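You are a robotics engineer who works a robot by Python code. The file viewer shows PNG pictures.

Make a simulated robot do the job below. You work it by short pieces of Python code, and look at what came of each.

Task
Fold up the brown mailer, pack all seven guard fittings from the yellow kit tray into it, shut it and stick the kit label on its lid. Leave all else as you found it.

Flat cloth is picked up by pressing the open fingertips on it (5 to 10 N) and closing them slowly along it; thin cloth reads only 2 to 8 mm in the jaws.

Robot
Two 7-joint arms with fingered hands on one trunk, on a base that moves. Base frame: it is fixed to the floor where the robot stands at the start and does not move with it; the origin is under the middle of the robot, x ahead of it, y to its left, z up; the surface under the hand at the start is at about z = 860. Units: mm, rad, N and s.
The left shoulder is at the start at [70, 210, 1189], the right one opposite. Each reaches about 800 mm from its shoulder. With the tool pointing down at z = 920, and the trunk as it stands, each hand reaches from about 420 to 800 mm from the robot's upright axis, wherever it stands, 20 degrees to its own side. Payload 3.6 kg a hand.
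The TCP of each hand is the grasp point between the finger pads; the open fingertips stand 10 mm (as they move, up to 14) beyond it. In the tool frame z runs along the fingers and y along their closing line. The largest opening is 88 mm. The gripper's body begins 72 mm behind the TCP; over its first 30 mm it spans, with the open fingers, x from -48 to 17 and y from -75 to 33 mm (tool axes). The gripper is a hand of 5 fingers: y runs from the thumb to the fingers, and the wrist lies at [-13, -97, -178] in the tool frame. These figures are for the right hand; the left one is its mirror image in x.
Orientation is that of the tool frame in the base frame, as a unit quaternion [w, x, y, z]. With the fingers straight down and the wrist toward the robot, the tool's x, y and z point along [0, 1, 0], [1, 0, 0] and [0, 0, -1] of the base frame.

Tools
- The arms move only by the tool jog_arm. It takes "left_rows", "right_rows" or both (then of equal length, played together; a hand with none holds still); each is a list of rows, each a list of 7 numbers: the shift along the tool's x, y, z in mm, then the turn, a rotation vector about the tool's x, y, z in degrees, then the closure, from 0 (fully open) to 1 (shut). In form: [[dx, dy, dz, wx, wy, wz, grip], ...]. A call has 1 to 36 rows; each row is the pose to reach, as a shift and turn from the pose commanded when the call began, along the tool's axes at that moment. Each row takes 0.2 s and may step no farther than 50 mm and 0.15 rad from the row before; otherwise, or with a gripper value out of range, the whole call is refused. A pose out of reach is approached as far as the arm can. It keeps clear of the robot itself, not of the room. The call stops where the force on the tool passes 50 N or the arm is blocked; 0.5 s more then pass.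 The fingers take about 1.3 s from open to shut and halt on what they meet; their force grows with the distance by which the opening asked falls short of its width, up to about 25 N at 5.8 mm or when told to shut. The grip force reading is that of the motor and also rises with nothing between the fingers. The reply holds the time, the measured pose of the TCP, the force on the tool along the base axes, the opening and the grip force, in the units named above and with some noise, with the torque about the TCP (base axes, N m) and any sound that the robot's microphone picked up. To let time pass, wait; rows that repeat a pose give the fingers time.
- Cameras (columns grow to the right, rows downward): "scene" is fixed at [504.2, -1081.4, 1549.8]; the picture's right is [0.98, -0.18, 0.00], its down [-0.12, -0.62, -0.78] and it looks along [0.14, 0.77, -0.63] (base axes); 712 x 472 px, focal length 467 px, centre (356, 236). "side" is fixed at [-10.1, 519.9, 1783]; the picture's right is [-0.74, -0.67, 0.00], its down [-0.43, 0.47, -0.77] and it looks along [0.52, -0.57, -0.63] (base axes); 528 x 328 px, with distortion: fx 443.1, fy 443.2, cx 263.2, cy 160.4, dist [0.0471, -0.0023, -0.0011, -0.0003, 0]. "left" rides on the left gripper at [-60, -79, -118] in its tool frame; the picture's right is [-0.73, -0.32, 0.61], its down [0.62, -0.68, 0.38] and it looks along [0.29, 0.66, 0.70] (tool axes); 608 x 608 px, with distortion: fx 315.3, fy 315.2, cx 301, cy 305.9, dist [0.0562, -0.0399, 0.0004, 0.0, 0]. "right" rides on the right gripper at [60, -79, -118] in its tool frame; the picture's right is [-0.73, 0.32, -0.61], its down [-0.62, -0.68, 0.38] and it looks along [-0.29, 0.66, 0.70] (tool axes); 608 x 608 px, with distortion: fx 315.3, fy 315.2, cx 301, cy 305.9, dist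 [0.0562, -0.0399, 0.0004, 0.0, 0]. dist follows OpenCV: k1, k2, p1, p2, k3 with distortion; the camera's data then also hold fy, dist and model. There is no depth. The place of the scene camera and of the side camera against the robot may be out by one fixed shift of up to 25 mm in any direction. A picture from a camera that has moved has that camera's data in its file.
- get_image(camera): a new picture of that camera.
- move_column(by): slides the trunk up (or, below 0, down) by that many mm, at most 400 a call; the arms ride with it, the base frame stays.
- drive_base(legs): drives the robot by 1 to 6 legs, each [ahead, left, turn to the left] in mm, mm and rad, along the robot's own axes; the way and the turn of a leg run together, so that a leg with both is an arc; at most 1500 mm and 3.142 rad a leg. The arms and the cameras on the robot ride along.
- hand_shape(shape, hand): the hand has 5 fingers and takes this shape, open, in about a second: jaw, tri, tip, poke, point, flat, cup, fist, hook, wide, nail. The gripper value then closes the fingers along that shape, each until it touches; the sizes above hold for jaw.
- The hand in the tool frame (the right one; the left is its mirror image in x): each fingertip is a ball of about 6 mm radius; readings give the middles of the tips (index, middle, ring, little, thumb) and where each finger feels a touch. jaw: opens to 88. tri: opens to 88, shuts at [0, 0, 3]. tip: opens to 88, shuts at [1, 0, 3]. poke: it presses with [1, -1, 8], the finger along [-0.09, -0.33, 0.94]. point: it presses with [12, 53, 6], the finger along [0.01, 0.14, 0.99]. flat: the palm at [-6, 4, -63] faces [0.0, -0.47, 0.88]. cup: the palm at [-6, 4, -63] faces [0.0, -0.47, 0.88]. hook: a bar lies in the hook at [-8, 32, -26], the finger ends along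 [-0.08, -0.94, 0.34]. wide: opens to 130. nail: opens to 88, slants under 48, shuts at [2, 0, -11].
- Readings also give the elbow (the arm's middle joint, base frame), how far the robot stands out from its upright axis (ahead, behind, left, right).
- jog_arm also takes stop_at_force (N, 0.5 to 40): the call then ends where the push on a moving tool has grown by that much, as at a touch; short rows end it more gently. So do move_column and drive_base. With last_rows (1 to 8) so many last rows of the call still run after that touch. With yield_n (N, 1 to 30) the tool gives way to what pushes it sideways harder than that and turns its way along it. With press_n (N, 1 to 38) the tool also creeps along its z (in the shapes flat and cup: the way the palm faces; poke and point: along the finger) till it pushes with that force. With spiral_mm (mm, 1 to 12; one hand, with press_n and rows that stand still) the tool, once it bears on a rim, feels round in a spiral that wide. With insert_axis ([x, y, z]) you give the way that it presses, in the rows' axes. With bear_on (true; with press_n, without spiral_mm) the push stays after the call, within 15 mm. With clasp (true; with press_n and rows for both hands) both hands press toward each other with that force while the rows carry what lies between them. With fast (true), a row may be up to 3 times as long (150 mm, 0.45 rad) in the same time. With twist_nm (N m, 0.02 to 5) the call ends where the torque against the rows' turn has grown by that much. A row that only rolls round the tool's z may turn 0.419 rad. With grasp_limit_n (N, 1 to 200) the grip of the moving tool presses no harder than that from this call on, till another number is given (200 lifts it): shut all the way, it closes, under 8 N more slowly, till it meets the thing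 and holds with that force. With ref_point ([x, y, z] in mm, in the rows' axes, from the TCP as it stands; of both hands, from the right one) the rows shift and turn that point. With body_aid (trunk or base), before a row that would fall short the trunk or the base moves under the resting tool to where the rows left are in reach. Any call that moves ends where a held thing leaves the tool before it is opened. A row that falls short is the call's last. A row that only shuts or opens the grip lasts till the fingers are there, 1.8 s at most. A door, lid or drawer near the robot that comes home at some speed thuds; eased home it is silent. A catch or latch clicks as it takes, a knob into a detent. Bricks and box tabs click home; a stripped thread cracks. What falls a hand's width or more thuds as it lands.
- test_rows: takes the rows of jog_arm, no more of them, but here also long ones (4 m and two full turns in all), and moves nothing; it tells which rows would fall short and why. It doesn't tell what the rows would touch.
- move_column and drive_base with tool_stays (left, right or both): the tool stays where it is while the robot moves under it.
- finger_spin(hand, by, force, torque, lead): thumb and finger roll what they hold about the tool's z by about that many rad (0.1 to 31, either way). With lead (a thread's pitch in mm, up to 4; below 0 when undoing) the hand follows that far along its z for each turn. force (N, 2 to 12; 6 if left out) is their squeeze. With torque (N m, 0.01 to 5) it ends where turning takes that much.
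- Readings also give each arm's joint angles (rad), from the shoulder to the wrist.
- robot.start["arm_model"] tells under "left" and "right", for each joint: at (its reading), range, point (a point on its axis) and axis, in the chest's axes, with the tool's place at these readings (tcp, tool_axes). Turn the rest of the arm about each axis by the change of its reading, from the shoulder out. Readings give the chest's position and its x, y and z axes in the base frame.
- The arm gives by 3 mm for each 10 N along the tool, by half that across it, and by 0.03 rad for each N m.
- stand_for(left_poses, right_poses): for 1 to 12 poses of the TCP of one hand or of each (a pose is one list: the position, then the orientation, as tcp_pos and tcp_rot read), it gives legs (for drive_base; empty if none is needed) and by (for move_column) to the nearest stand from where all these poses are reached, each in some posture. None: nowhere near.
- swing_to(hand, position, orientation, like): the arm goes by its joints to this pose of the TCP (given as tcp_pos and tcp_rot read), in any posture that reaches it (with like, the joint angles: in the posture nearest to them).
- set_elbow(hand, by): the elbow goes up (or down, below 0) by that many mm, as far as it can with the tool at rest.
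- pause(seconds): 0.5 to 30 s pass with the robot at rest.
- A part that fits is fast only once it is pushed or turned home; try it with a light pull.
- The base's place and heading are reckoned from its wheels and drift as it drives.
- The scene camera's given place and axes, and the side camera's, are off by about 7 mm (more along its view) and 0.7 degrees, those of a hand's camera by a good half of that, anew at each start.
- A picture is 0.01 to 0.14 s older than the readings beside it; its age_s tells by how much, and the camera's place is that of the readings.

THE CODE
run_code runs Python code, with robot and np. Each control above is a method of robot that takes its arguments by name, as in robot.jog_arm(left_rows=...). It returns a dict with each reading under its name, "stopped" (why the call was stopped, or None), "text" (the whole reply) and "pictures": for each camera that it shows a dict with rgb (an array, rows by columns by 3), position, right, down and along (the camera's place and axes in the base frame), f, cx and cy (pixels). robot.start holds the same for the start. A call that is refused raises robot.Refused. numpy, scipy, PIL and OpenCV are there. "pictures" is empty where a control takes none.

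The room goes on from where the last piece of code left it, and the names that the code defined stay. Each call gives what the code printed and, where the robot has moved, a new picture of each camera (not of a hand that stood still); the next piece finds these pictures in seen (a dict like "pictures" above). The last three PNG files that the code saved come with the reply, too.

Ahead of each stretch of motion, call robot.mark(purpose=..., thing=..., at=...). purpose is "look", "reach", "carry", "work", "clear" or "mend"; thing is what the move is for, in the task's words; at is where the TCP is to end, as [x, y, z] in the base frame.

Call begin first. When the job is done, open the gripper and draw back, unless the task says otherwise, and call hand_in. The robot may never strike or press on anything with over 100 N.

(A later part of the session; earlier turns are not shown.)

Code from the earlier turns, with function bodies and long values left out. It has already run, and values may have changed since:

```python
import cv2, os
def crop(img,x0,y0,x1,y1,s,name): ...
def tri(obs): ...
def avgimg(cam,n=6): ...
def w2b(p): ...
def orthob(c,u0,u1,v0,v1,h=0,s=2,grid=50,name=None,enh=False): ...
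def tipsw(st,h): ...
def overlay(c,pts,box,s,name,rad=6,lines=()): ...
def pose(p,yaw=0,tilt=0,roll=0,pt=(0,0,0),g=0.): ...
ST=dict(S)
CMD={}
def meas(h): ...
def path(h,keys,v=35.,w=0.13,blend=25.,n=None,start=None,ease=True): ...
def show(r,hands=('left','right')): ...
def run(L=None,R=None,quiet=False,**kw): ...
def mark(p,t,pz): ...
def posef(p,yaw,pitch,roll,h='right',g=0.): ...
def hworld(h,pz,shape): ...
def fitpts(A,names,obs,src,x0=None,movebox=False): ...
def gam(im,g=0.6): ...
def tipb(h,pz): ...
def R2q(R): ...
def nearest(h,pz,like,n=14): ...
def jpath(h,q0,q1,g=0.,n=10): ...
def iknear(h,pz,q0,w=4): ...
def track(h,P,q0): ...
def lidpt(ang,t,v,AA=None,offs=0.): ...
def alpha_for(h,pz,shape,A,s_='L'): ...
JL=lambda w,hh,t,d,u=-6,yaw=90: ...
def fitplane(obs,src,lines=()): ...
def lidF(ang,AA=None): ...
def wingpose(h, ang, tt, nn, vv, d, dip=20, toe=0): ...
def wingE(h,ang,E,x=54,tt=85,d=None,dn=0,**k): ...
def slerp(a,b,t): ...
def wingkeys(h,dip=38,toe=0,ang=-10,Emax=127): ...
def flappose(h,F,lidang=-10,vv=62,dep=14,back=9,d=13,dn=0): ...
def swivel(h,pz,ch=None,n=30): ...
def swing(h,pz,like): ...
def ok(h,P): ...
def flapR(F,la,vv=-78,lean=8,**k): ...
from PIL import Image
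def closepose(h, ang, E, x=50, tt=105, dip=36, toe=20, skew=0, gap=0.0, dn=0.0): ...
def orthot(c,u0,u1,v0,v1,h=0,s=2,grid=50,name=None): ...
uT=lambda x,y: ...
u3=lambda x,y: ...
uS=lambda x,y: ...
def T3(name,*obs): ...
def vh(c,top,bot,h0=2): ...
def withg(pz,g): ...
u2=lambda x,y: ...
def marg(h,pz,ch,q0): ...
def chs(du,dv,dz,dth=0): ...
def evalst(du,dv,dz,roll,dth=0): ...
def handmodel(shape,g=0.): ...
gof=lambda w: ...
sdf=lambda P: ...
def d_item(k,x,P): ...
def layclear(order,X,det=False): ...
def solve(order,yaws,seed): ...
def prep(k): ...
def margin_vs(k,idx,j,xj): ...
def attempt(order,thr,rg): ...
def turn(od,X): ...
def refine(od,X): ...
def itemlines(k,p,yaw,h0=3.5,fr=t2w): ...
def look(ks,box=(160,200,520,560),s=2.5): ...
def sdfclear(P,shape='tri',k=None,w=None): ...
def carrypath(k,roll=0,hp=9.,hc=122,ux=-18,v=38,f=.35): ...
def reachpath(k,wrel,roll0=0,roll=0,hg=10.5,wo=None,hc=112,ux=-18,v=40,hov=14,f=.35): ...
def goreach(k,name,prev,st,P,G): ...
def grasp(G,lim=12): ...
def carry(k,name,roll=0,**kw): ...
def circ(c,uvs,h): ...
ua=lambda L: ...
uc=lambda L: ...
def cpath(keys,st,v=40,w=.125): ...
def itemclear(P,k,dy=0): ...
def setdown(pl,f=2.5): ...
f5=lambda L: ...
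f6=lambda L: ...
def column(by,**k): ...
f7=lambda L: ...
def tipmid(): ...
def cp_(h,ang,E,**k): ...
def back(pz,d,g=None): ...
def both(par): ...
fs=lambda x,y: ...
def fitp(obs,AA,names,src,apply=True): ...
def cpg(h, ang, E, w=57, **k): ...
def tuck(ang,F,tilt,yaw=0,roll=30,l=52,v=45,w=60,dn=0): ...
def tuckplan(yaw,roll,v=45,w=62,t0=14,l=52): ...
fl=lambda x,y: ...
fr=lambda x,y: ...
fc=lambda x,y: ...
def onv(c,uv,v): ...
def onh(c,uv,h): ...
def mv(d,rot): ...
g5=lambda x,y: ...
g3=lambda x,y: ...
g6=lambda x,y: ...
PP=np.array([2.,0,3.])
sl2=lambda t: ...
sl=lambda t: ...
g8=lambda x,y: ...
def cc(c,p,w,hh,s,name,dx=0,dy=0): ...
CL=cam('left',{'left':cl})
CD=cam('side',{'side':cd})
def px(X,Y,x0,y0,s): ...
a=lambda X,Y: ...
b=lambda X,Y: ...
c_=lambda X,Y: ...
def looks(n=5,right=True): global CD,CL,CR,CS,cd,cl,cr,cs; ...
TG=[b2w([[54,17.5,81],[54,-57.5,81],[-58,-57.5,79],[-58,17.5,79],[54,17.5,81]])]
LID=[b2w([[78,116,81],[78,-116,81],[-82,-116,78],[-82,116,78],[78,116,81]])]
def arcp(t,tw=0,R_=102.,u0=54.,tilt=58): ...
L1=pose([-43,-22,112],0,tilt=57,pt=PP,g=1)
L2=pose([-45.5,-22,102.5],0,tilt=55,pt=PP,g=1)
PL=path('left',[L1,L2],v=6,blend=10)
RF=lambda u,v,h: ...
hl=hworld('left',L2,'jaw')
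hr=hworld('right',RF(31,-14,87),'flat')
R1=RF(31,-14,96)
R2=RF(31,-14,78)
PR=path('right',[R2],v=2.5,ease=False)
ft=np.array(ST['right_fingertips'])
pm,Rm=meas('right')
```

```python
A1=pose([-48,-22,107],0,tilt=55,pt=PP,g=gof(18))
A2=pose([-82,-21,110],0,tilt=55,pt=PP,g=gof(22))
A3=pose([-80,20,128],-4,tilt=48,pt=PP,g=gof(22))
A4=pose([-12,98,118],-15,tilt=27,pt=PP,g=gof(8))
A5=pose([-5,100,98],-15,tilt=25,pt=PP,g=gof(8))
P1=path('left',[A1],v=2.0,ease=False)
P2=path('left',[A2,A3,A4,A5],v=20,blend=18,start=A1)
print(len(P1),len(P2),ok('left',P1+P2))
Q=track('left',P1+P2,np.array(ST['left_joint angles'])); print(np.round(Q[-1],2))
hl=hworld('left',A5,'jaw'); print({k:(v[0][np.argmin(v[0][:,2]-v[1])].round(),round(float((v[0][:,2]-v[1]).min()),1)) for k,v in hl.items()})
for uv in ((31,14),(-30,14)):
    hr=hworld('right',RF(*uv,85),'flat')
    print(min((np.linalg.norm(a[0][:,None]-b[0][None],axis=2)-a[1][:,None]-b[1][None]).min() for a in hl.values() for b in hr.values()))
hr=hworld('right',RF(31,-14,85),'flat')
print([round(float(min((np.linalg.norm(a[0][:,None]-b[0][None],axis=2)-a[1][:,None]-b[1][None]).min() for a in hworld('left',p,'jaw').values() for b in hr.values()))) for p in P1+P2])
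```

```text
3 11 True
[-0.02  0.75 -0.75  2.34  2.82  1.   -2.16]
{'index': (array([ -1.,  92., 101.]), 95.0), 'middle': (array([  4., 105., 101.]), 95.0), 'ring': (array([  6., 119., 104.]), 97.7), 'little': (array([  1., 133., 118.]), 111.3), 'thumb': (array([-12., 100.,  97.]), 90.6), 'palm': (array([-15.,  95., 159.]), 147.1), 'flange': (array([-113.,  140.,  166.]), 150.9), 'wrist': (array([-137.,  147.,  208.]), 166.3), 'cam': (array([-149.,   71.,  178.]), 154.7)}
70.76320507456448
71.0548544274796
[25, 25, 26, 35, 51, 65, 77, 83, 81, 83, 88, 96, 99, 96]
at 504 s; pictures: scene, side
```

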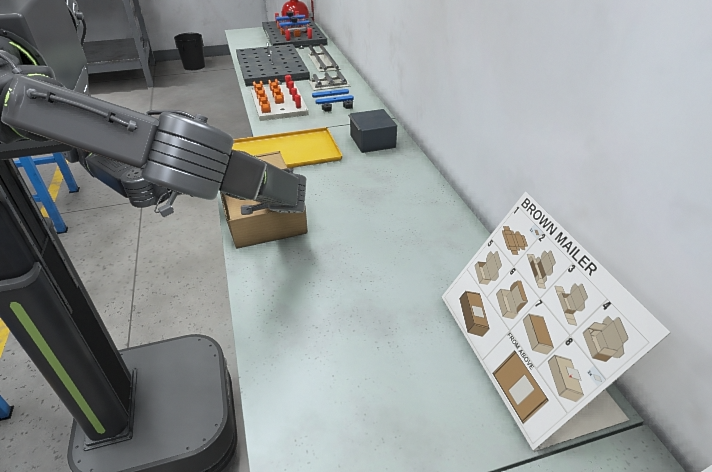

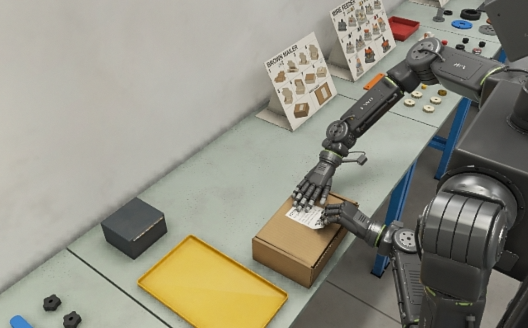

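```python
P1=path('left',[A1],v=2.0,ease=False); P1=[withg(p,gof(18)) for p in P1]
P2=path('left',[A2],v=10,start=A1)
mark('clear','kit label',A2)
r=run(L=P1+P2,both=True) if False else run(L=P1+P2)
show(r,('right',))
looks()
overlay(CL,[],(150,150,608,558),2.2,'a.png',lines=TG+LID)
overlay(CR,[],(150,30,470,360),3,'b.png',lines=TG+LID)
_=overlay(CD,[],(230,140,390,290),6,'c.png',lines=TG+LID)
```

```text
t 506.1 stopped: None
left tcp [-85.21 -20.64 112.3 ] err [-0.75  2.36  0.58] 0.4 F [-0.23  1.05  0.4 ] w 26.7 gf 0.1 elb [-416.  256.  141.] q [-0.29  0.24 -1.06  1.99  1.42  1.1  -1.63]
  > left_touch: [-, -, -, -, [-0.3, -16.0, -0.3]]
  > right_touch: [-, [-9.1, 88.3, -12.0], [-28.3, 81.7, -16.2], -, -]
  > left joints allow a turn about the tool's z of: [1.745, -0.873]
t 506.1 stopped: None
right tcp [ 13.64 -96.48  47.6 ] err [ 0.53 -1.54  5.59] 0.9 F [-0.87  0.86  3.4 ] w 80.7 gf 0.0 elb [-123. -401.  386.] q [ 1.44  0.67 -2.21  1.6  -0.26  0.45  1.39]
  > left_touch: [-, -, -, -, [-0.3, -16.0, -0.3]]
  > right_touch: [-, [-9.1, 88.3, -12.0], [-28.3, 81.7, -16.2], -, -]
  > left joints allow a turn about the tool's z of: [1.745, -0.873]
at 506 s; pictures: scene, right, left, side, a.png, b.png, c.png
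```

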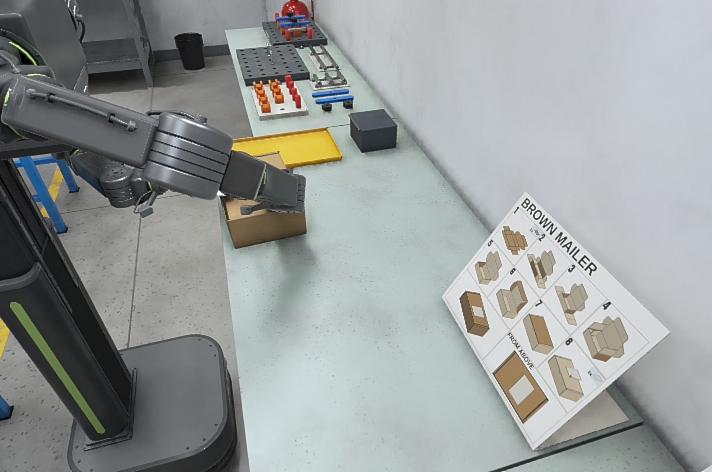

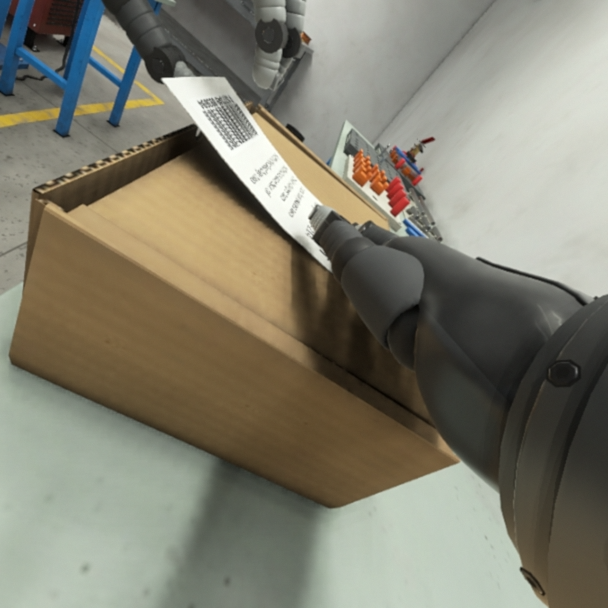

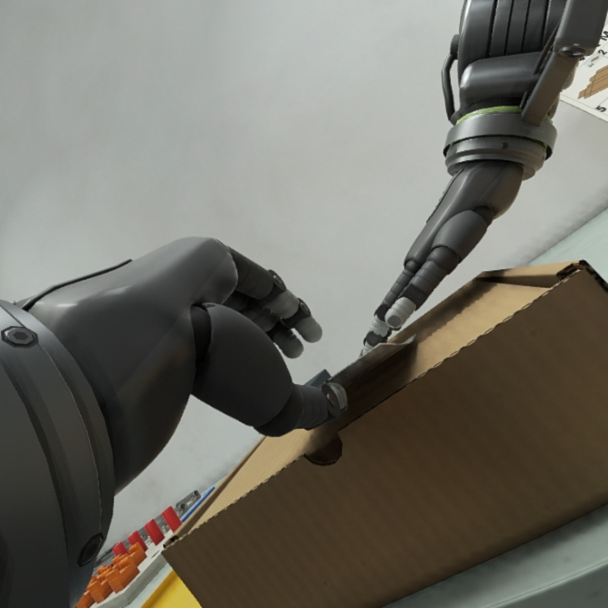

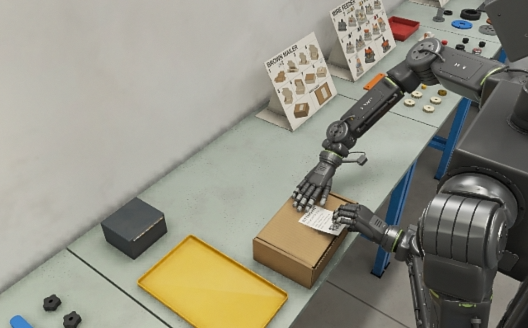

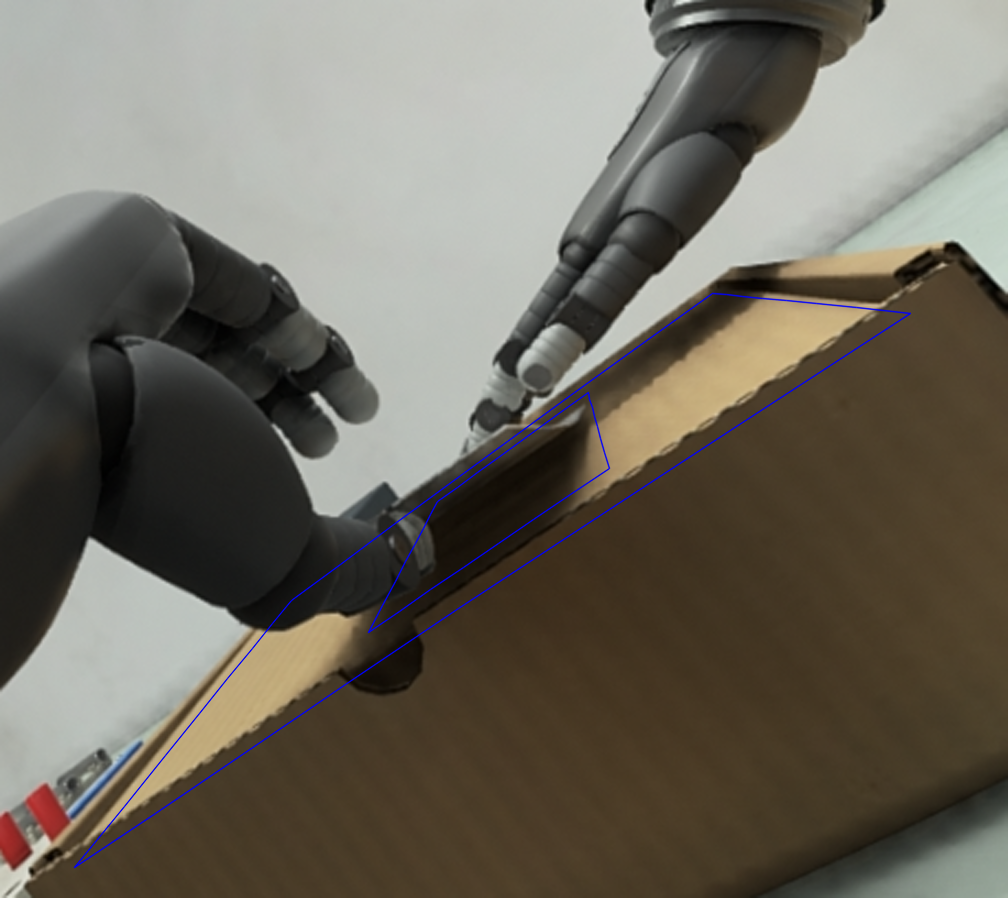

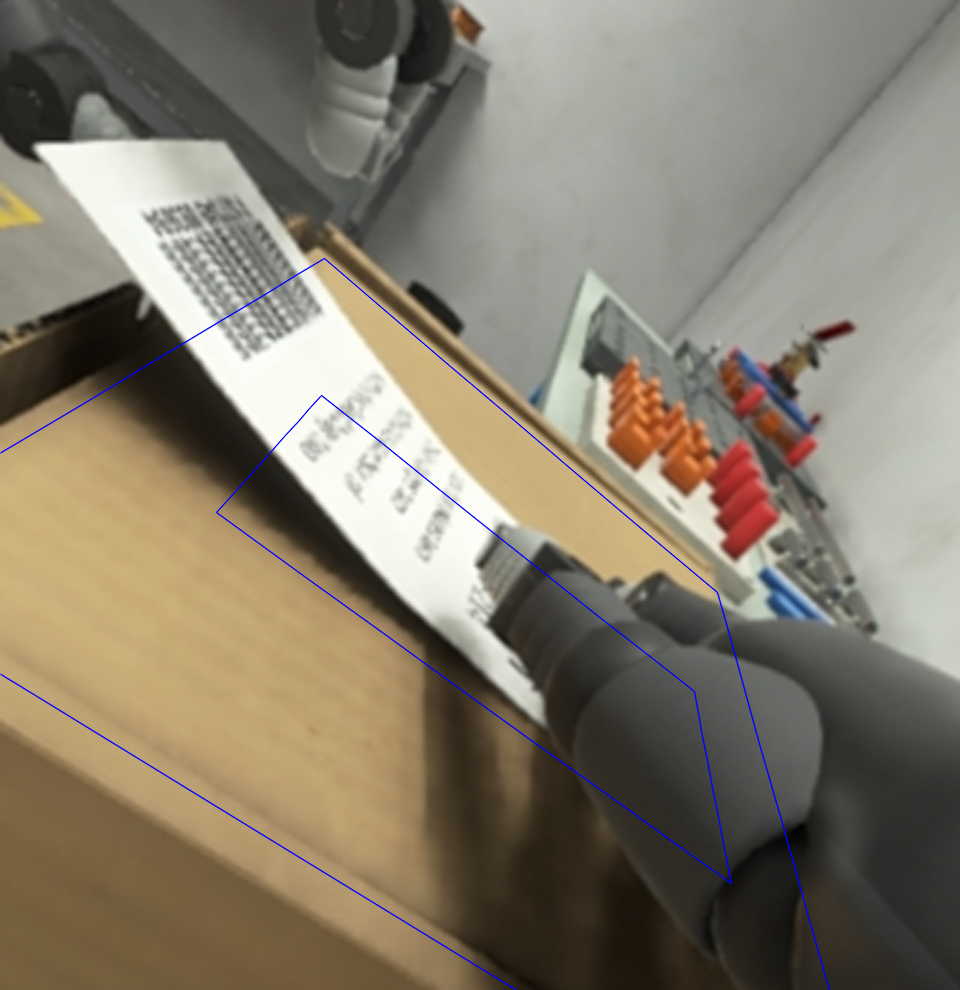

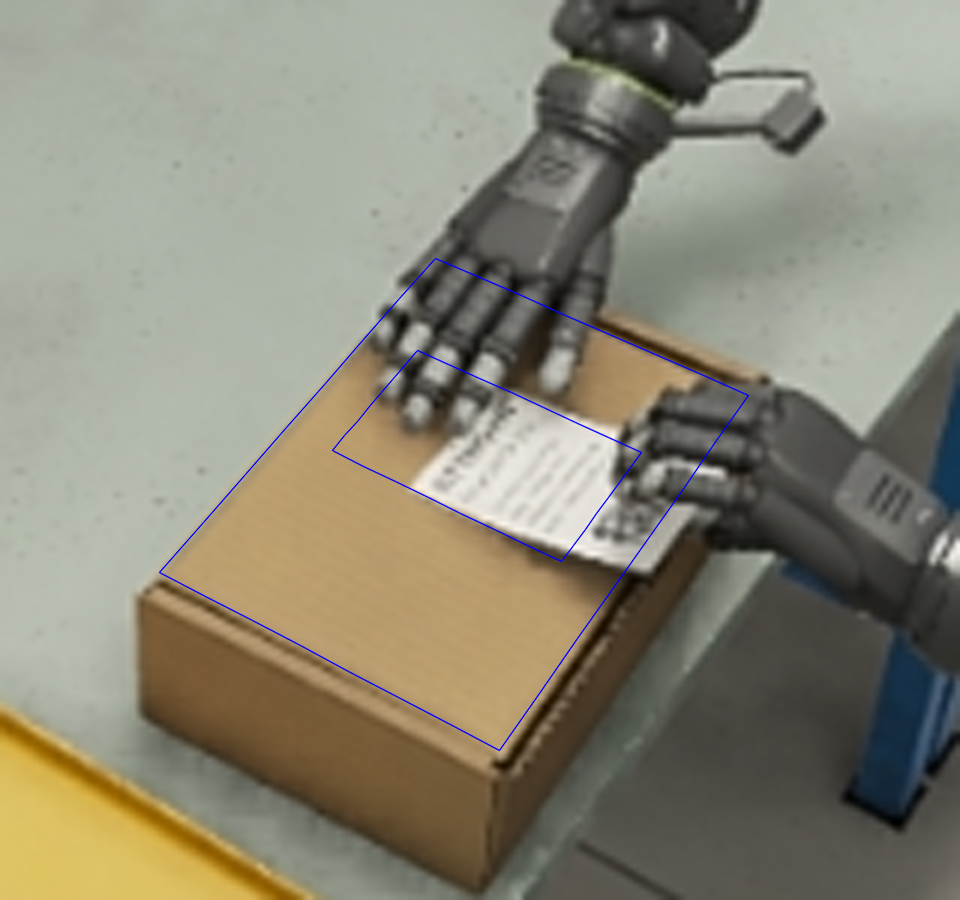

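```python
print(r['text'])
cl=avgimg('left',8); cr=avgimg('right',8)
def gam(im,g=0.6): return (255*(im/255.)**g).astype(np.uint8)
crop(gam(cl['rgb']),270,320,430,450,7,'a.png')
crop(gam(cr['rgb']),130,20,300,160,6.5,'b.png')
cs=avgimg('scene',8); crop(gam(cs['rgb']),180,160,280,230,10,'c.png')
print(w2b(tipsw(ST,'left')).round(1)); print(w2b(tipsw(ST,'right')).round(1))
```

```text
time_s: 506.1
left_tcp_pos: [360.5, -168.7, 972.3]
left_tcp_rot: [0.301, 0.572, 0.676, 0.354]
left_contact_force: [-0.4, 1.0, 0.4]
left_torque: [0.01, 0.01, 0.01]
left_width: 26.7
left_grasp_force: 0.1
left_shape: jaw
left_fingertips: [[-5.2, 17.0, 3.9], [10.0, 17.5, 3.0], [22.5, 17.4, 0.4], [35.5, 18.5, -10.1], [0.0, -21.2, 2.6]]
left_touch: [-, -, -, -, [-0.3, -16.0, -0.3]]
left_joint angles: [-0.295, 0.237, -1.056, 1.993, 1.417, 1.103, -1.628]
left_elbow: [-11.0, 49.6, 1000.6]
right_tcp_pos: [470.5, -227.2, 907.6]
right_tcp_rot: [-0.044, -0.042, 0.99, 0.126]
right_contact_force: [-1.0, 0.7, 3.4]
right_torque: [0.25, -0.09, 0.08]
right_width: 80.7
right_grasp_force: 0.0
right_shape: flat
right_fingertips: [[9.8, 82.3, -22.6], [-9.1, 88.5, -15.9], [-28.3, 82.1, -19.9], [-46.6, 62.9, -31.1], [33.0, 48.1, -40.3]]
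right_touch: [-, [-9.1, 88.3, -12.0], [-28.3, 81.7, -16.2], -, -]
right_joint angles: [1.443, 0.67, -2.208, 1.599, -0.26, 0.454, 1.393]
right_elbow: [385.9, -549.7, 1246.4]
left joints allow a turn about the tool's z of: [1.745, -0.873]
trunk travel left (down, up): [-835.0, 105.0]
robot x, y, heading: [25.3, -206.8, 0.12]
stands out: [510.0, 267.0, 325.0, 462.0]
chest position: [27.0, -206.8, 1297.2]
chest axes: [[0.993, 0.1179, -0.0011], [-0.1179, 0.993, 0.0005], [0.0012, -0.0004, 1.0]]
[[-72.3 -25.8 124.1]
 [-72.8 -10.6 125. ]
 [-75.    1.9 126.3]
 [-83.   14.9 133.2]
 [-95.1 -20.7  93.4]]
[[ 12.4 -22.3  91. ]
 [ 31.4 -16.   84.7]
 [ 50.1 -24.5  85.4]
 [ 67.3 -47.2  90. ]
 [-12.7 -58.2 101.2]]
at 506 s; pictures: a.png, b.png, c.png
```

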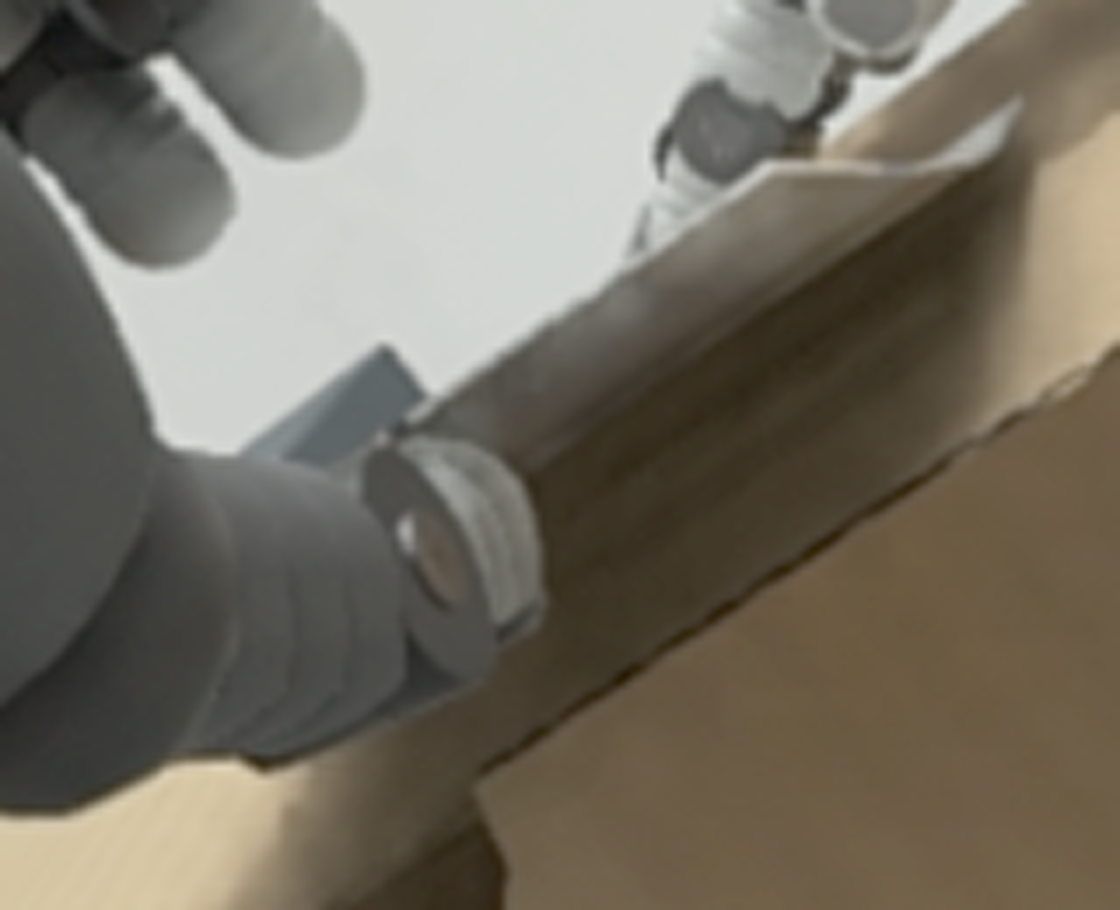

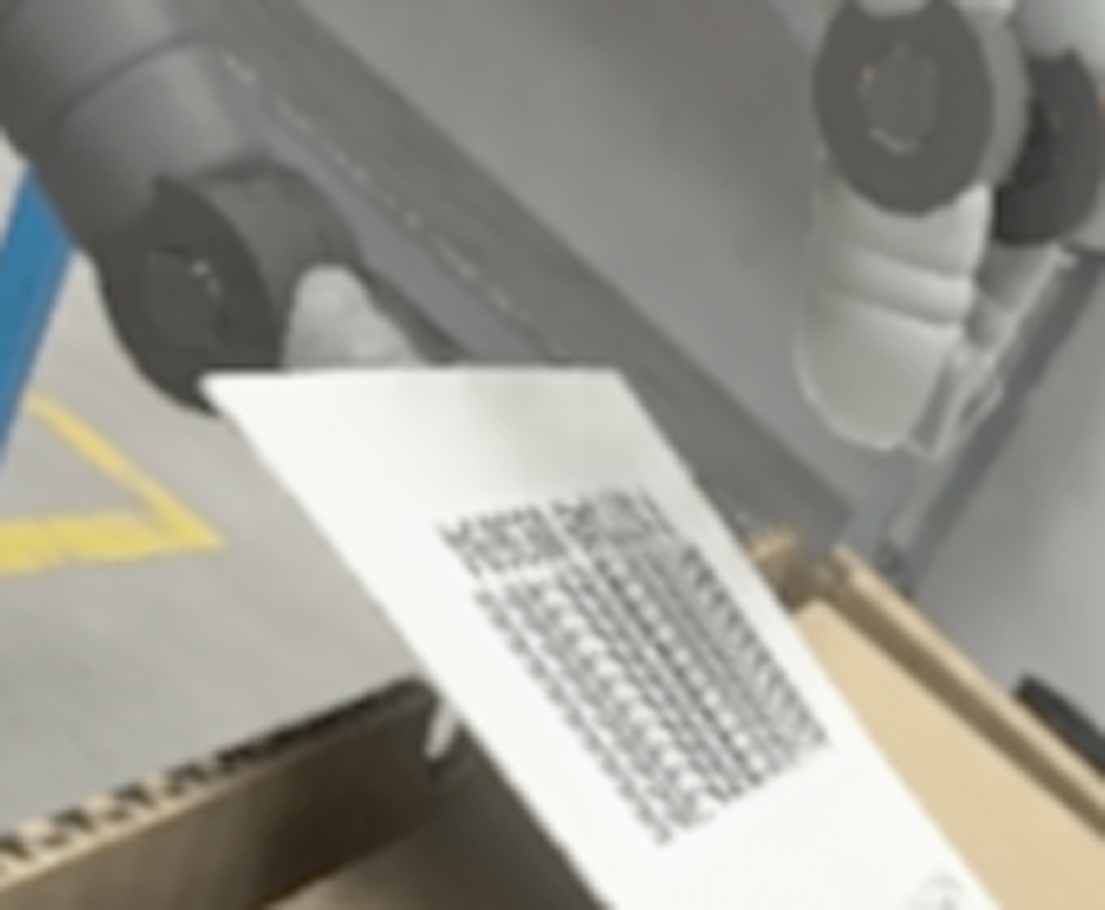

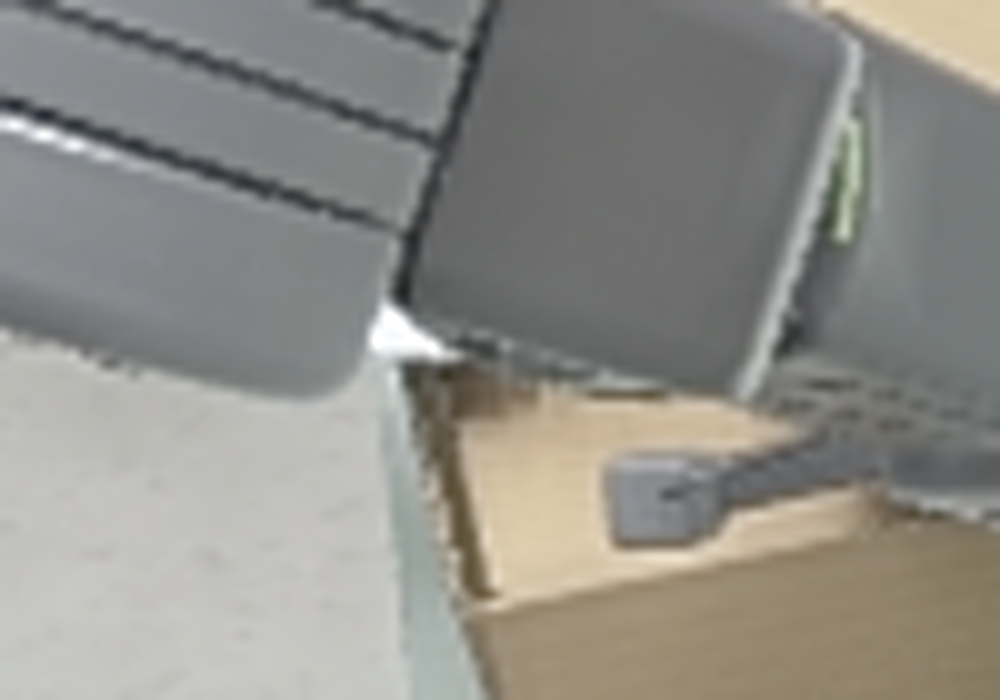

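```python
Lc=withg((CMD['left'][0],CMD['left'][1],0),1.0)
Ra=RF(33,-20,100); Rb=RF(35,-88,112)
PR=path('right',[Ra,Rb],v=16,blend=15)
PL=[Lc]*len(PR)
print(len(PR),ok('right',PR))
mark('mend','kit label',Lc)
r=run(L=PL,R=PR,grasp_limit_n=8)
print([l for l in r['text'].splitlines() if 'fingertips' in l])
looks()
overlay(CL,[],(150,150,608,558),2.2,'a.png',lines=TG+LID)
overlay(CR,[],(130,30,450,360),3,'b.png',lines=TG+LID)
_=overlay(CD,[],(230,140,390,290),6,'c.png',lines=TG+LID)
```

```text
7 True
t 508.3 stopped: None
left tcp [-84.85 -20.9  112.2 ] err [-0.39  2.1   0.48] 0.5 F [0.23 0.16 0.2 ] w 0.2 gf 8.0 elb [-416.  256.  141.] q [-0.29  0.24 -1.06  1.99  1.42  1.1  -1.63]
right tcp [  17.91 -169.17   80.3 ] err [ 0.8  -0.24  4.29] 0.3 F [0.87 0.36 0.9 ] w 80.7 gf 0.0 elb [-150. -438.  415.] q [ 1.56  0.84 -2.26  1.62 -0.29  0.61  1.39]
  > left_touch: [[-5.2, -1.2, 2.7], [8.7, -1.1, 2.9], -, -, [0.5, -1.7, 2.0]]
  > left joints allow a turn about the tool's z of: [1.745, -0.873]
  > right joints allow a turn about the tool's z of: [3.84, -5.934]
['left_fingertips: [[-5.0, 3.4, 3.8], [10.2, 1.5, 2.9], [22.8, -0.7, -0.2], [36.1, 0.4, -9.9], [-0.8, -5.8, 1.7]]', 'right_fingertips: [[10.1, 80.9, -21.2], [-8.9, 88.7, -17.6], [-27.1, 81.2, -20.1], [-46.6, 62.9, -31.1], [33.0, 48.1, -40.3]]']
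at 508 s; pictures: scene, right, left, side, a.png, b.png, c.png
```

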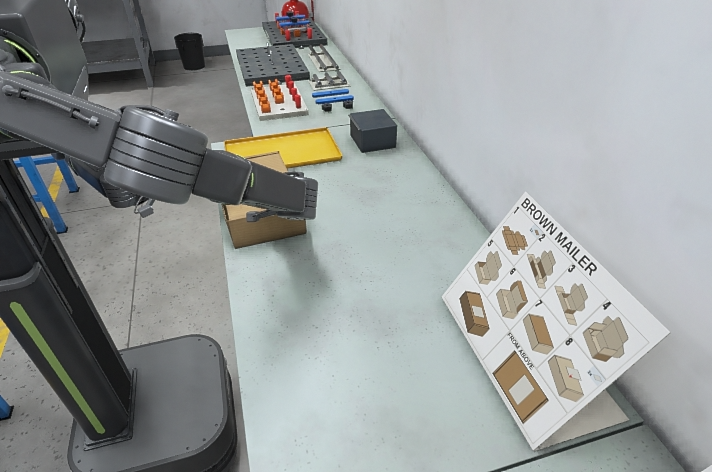

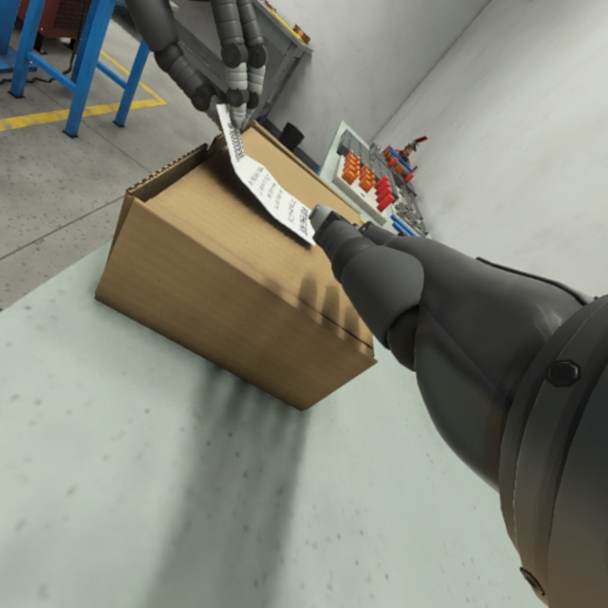

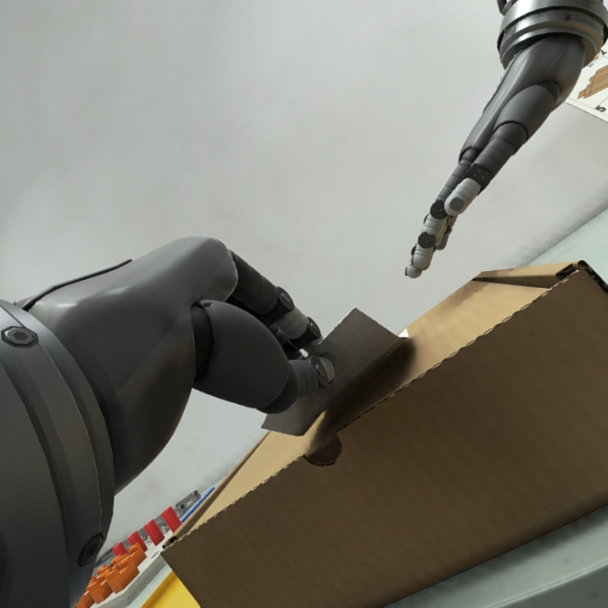

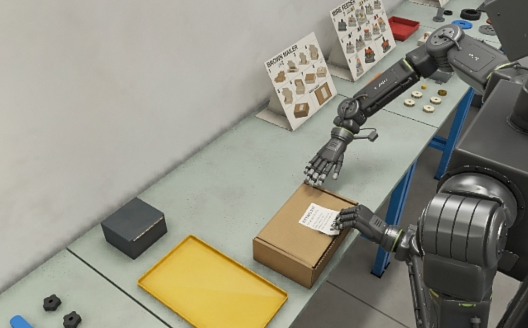

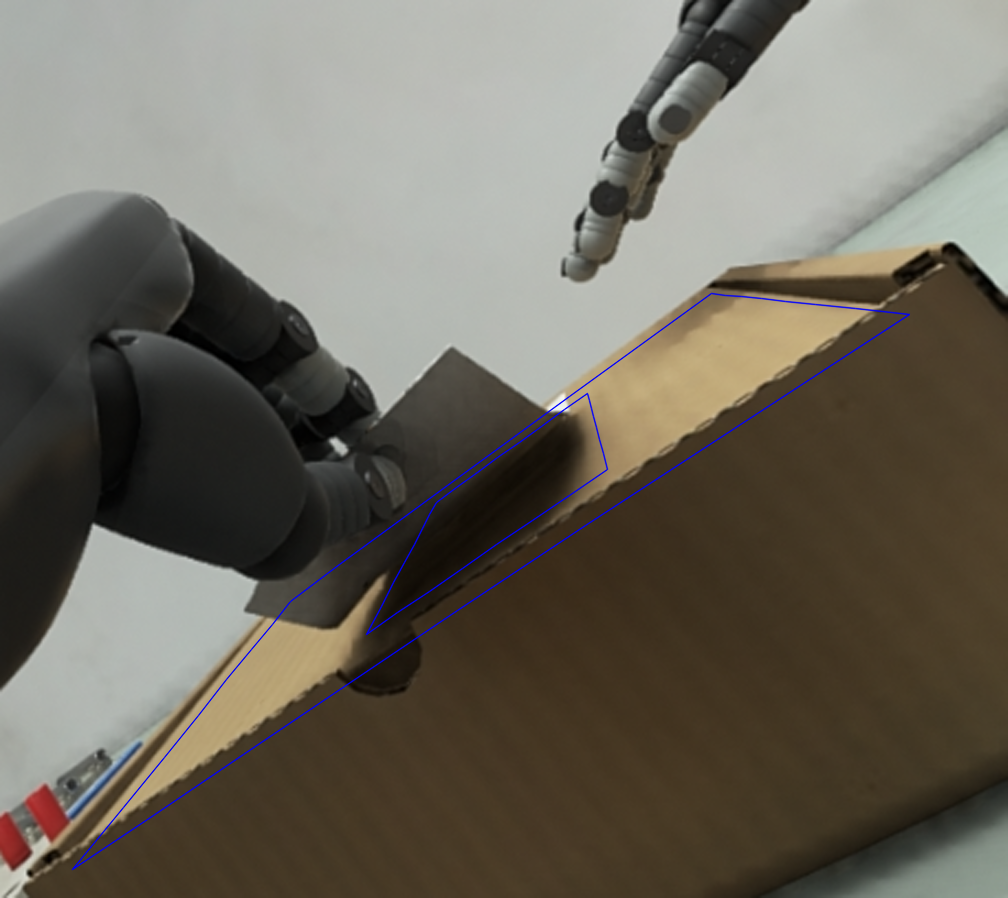

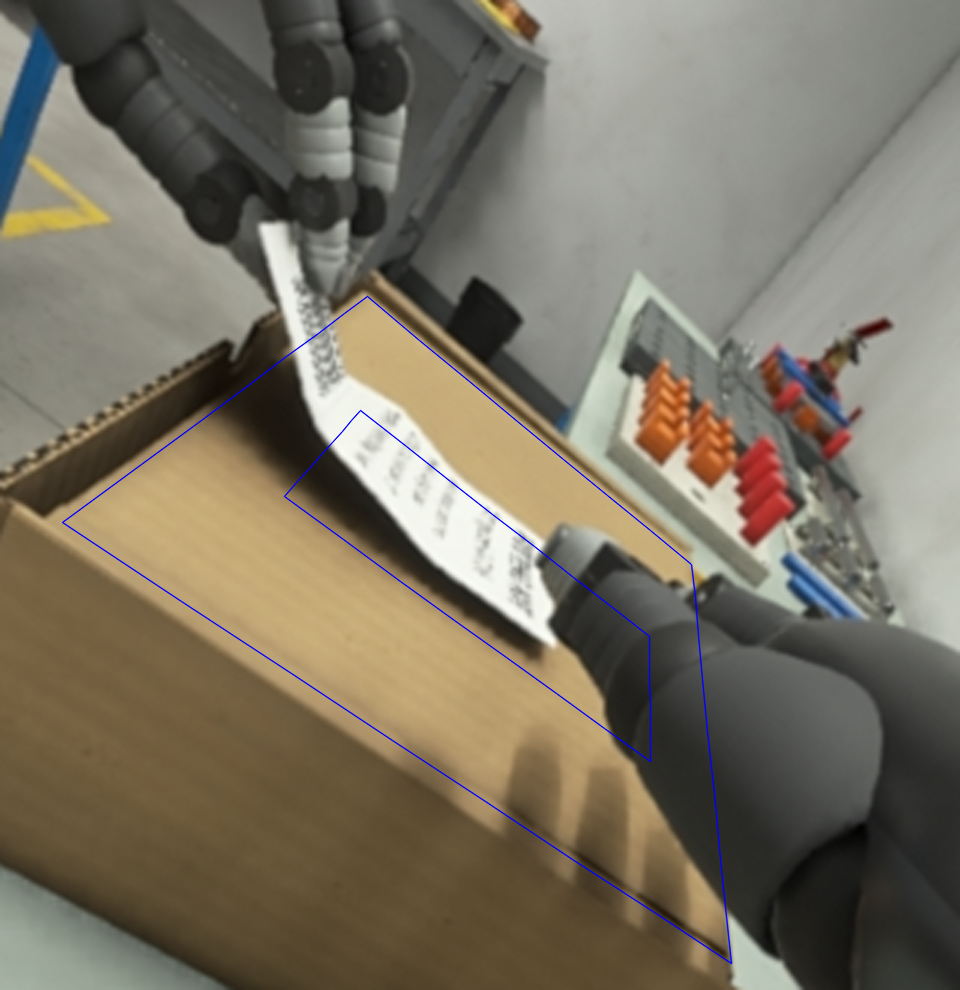

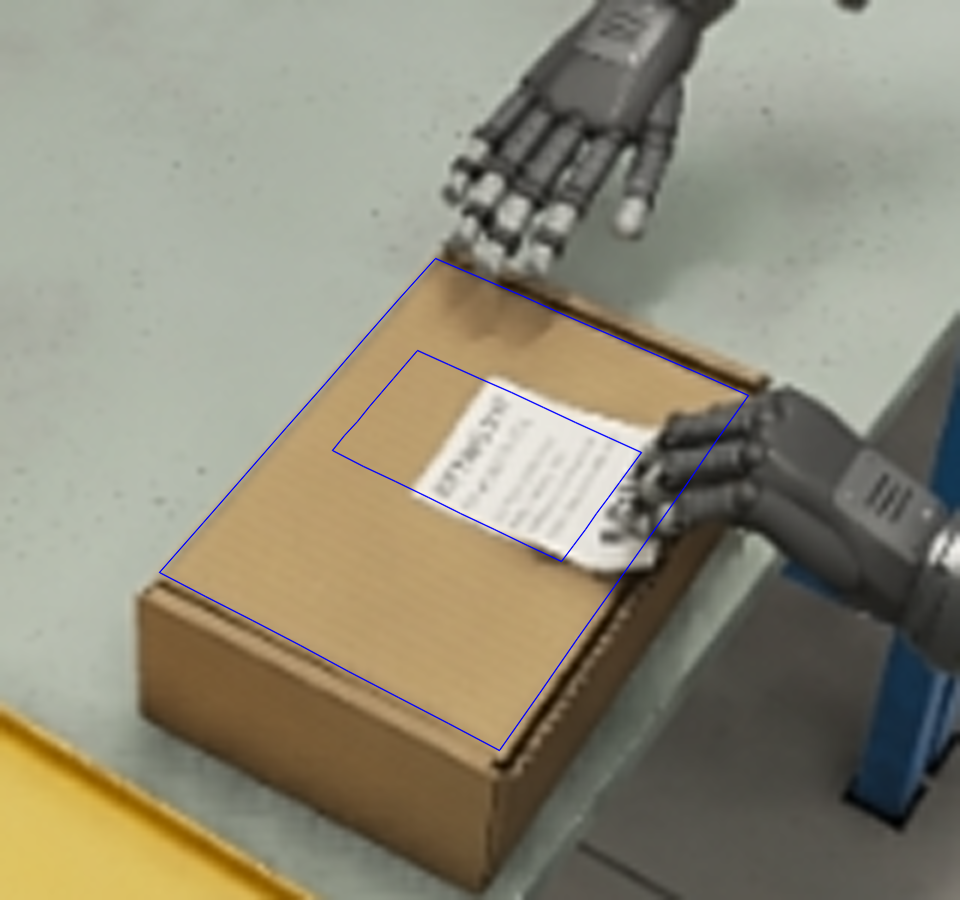

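```python
B1=pose([-72,-22,138],0,tilt=56,pt=PP,g=1); B2=pose([-56,-22,174],0,tilt=58,pt=PP,g=1)
P=path('left',[B1,B2],v=8,blend=20)
print(len(P),ok('left',P))
mark('mend','kit label',B2)
r=run(L=P,stop_at_force=5)
looks()
overlay(CL,[],(150,200,608,608),2.2,'a.png',lines=TG+LID)
overlay(CR,[],(130,0,450,330),3,'b.png',lines=TG+LID)
_=overlay(CD,[],(230,140,390,290),6,'c.png',lines=TG+LID)
```

```text
10 True
t 511.7 stopped: None
left tcp [-57.86 -22.58 177.3 ] err [0.69 1.42 1.71] 0.4 F [ 0.62 -0.51  0.5 ] w 0.2 gf 7.5 elb [-401.  243.  140.] q [-0.26  0.2  -1.02  2.14  1.5   1.04 -1.83]
  > left_touch: [[-5.1, -1.4, 3.0], [8.9, -3.1, 3.5], -, -, [0.8, -2.6, 2.3]]
  > left joints allow a turn about the tool's z of: [1.396, -0.698]
at 512 s; pictures: scene, left, side, a.png, b.png, c.png
```

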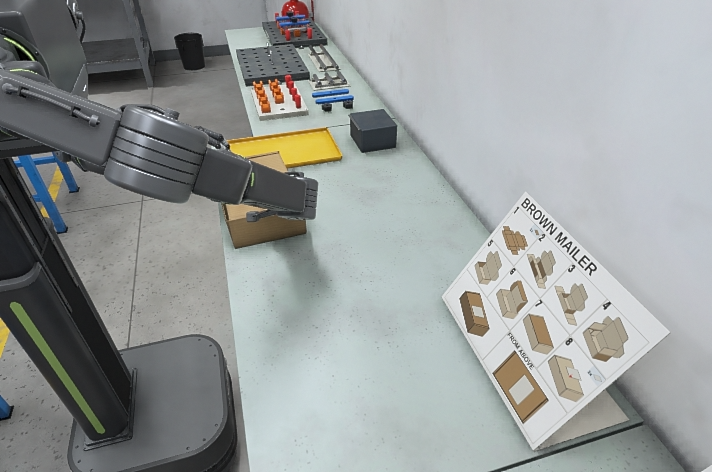

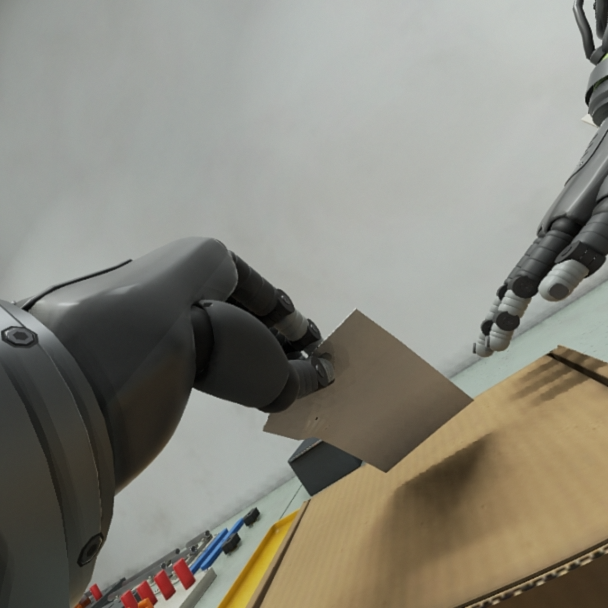

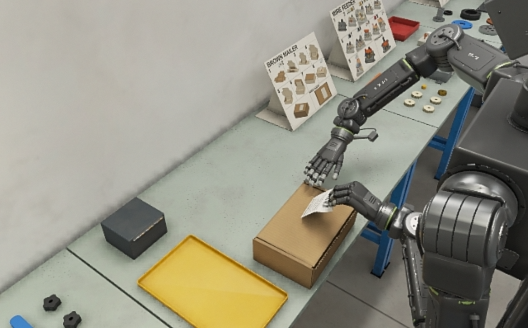

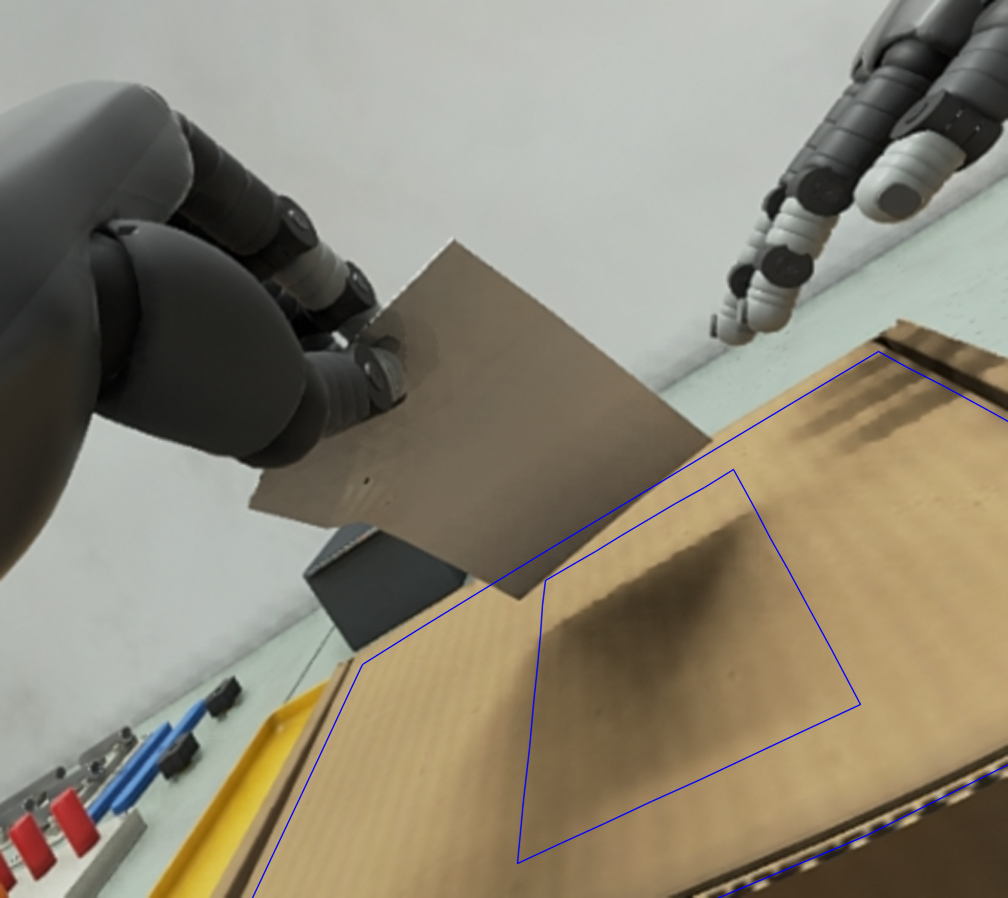

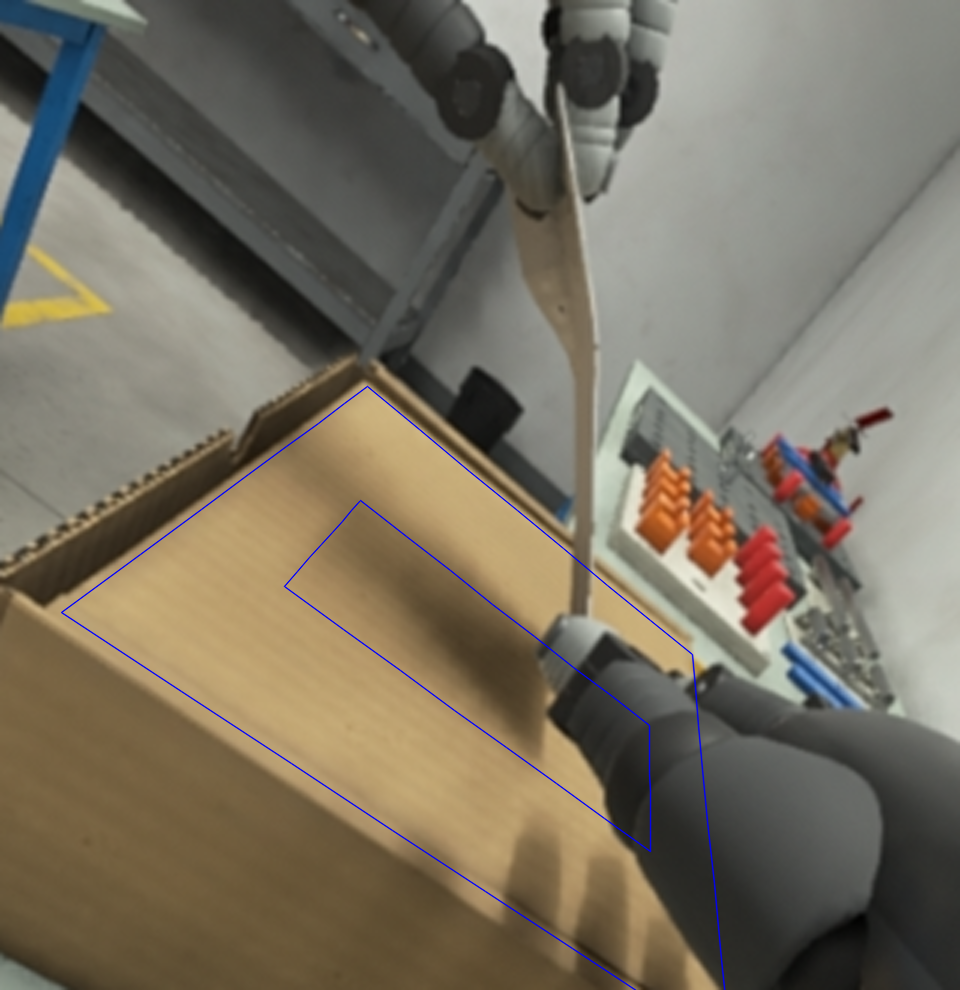

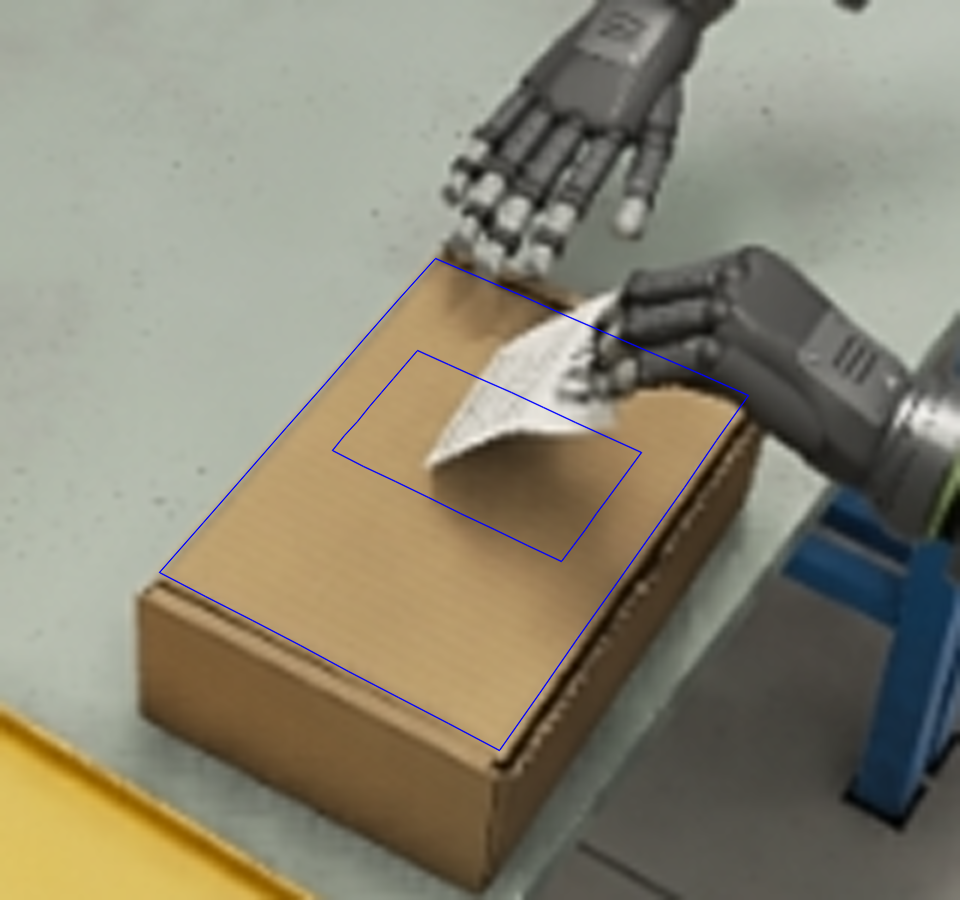

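```python
a=lambda X,Y:(CL,px(X,Y,150,200,2.2)); b=lambda X,Y:(CR,px(X,Y,130,0,3)); c_=lambda X,Y:(CD,px(X,Y,230,140,6))
pm,Rm=meas('left'); pin=pm+Rm@np.array(PP,float)
print('pinch',w2b(pin))
out={}
for n,obs in dict(NR=[a(454,240),b(560,85)],FR=[a(712,440),c_(500,352)],FL=[a(519,600),c_(427,470)],NL=[a(250,507),c_(622,425)]).items():
    p,e=tri(obs); out[n]=p
    print(n,w2b(p).round(1),e,'rel pinch',(w2b(p)-w2b(pin)).round(1),'dist',np.linalg.norm(p-pin).round(1))
print(np.linalg.norm(out['NR']-out['FR']),np.linalg.norm(out['FL']-out['FR']),np.linalg.norm(out['NL']-out['FL']),np.linalg.norm(out['NL']-out['NR']))
i2=orthob(CD,-130,130,-170,170,h=81,s=3,grid=50)
f=lambda u,v:(int((170-v)*3),int((130-u)*3))
cv2.rectangle(i2,f(83,128),f(-83,-128),(0,255,0),1)
Image.fromarray(i2).save('a.png')
crop(gam(cr['rgb']),260,0,380,120,8,'b.png')
```

```text
pinch [-55.3  -20.59 175.72]
NR [-62.  -54.2 184.9] [0.6, 0.6] rel pinch [ -6.7 -33.6   9.2] dist 35.5
FR [ 14.3 -59.9 102.4] [2.6, 2.6] rel pinch [ 69.6 -39.3 -73.4] dist 108.5
FL [10.  13.1 93.9] [2.4, 2.4] rel pinch [ 65.3  33.7 -81.8] dist 109.9
NL [-74.2  13.2 167.1] [1.4, 1.4] rel pinch [-18.9  33.8  -8.6] dist 39.7
112.54838031868263 73.62690259695688 111.56991693914046 70.77966047466731
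at 512 s; pictures: a.png, b.png
```

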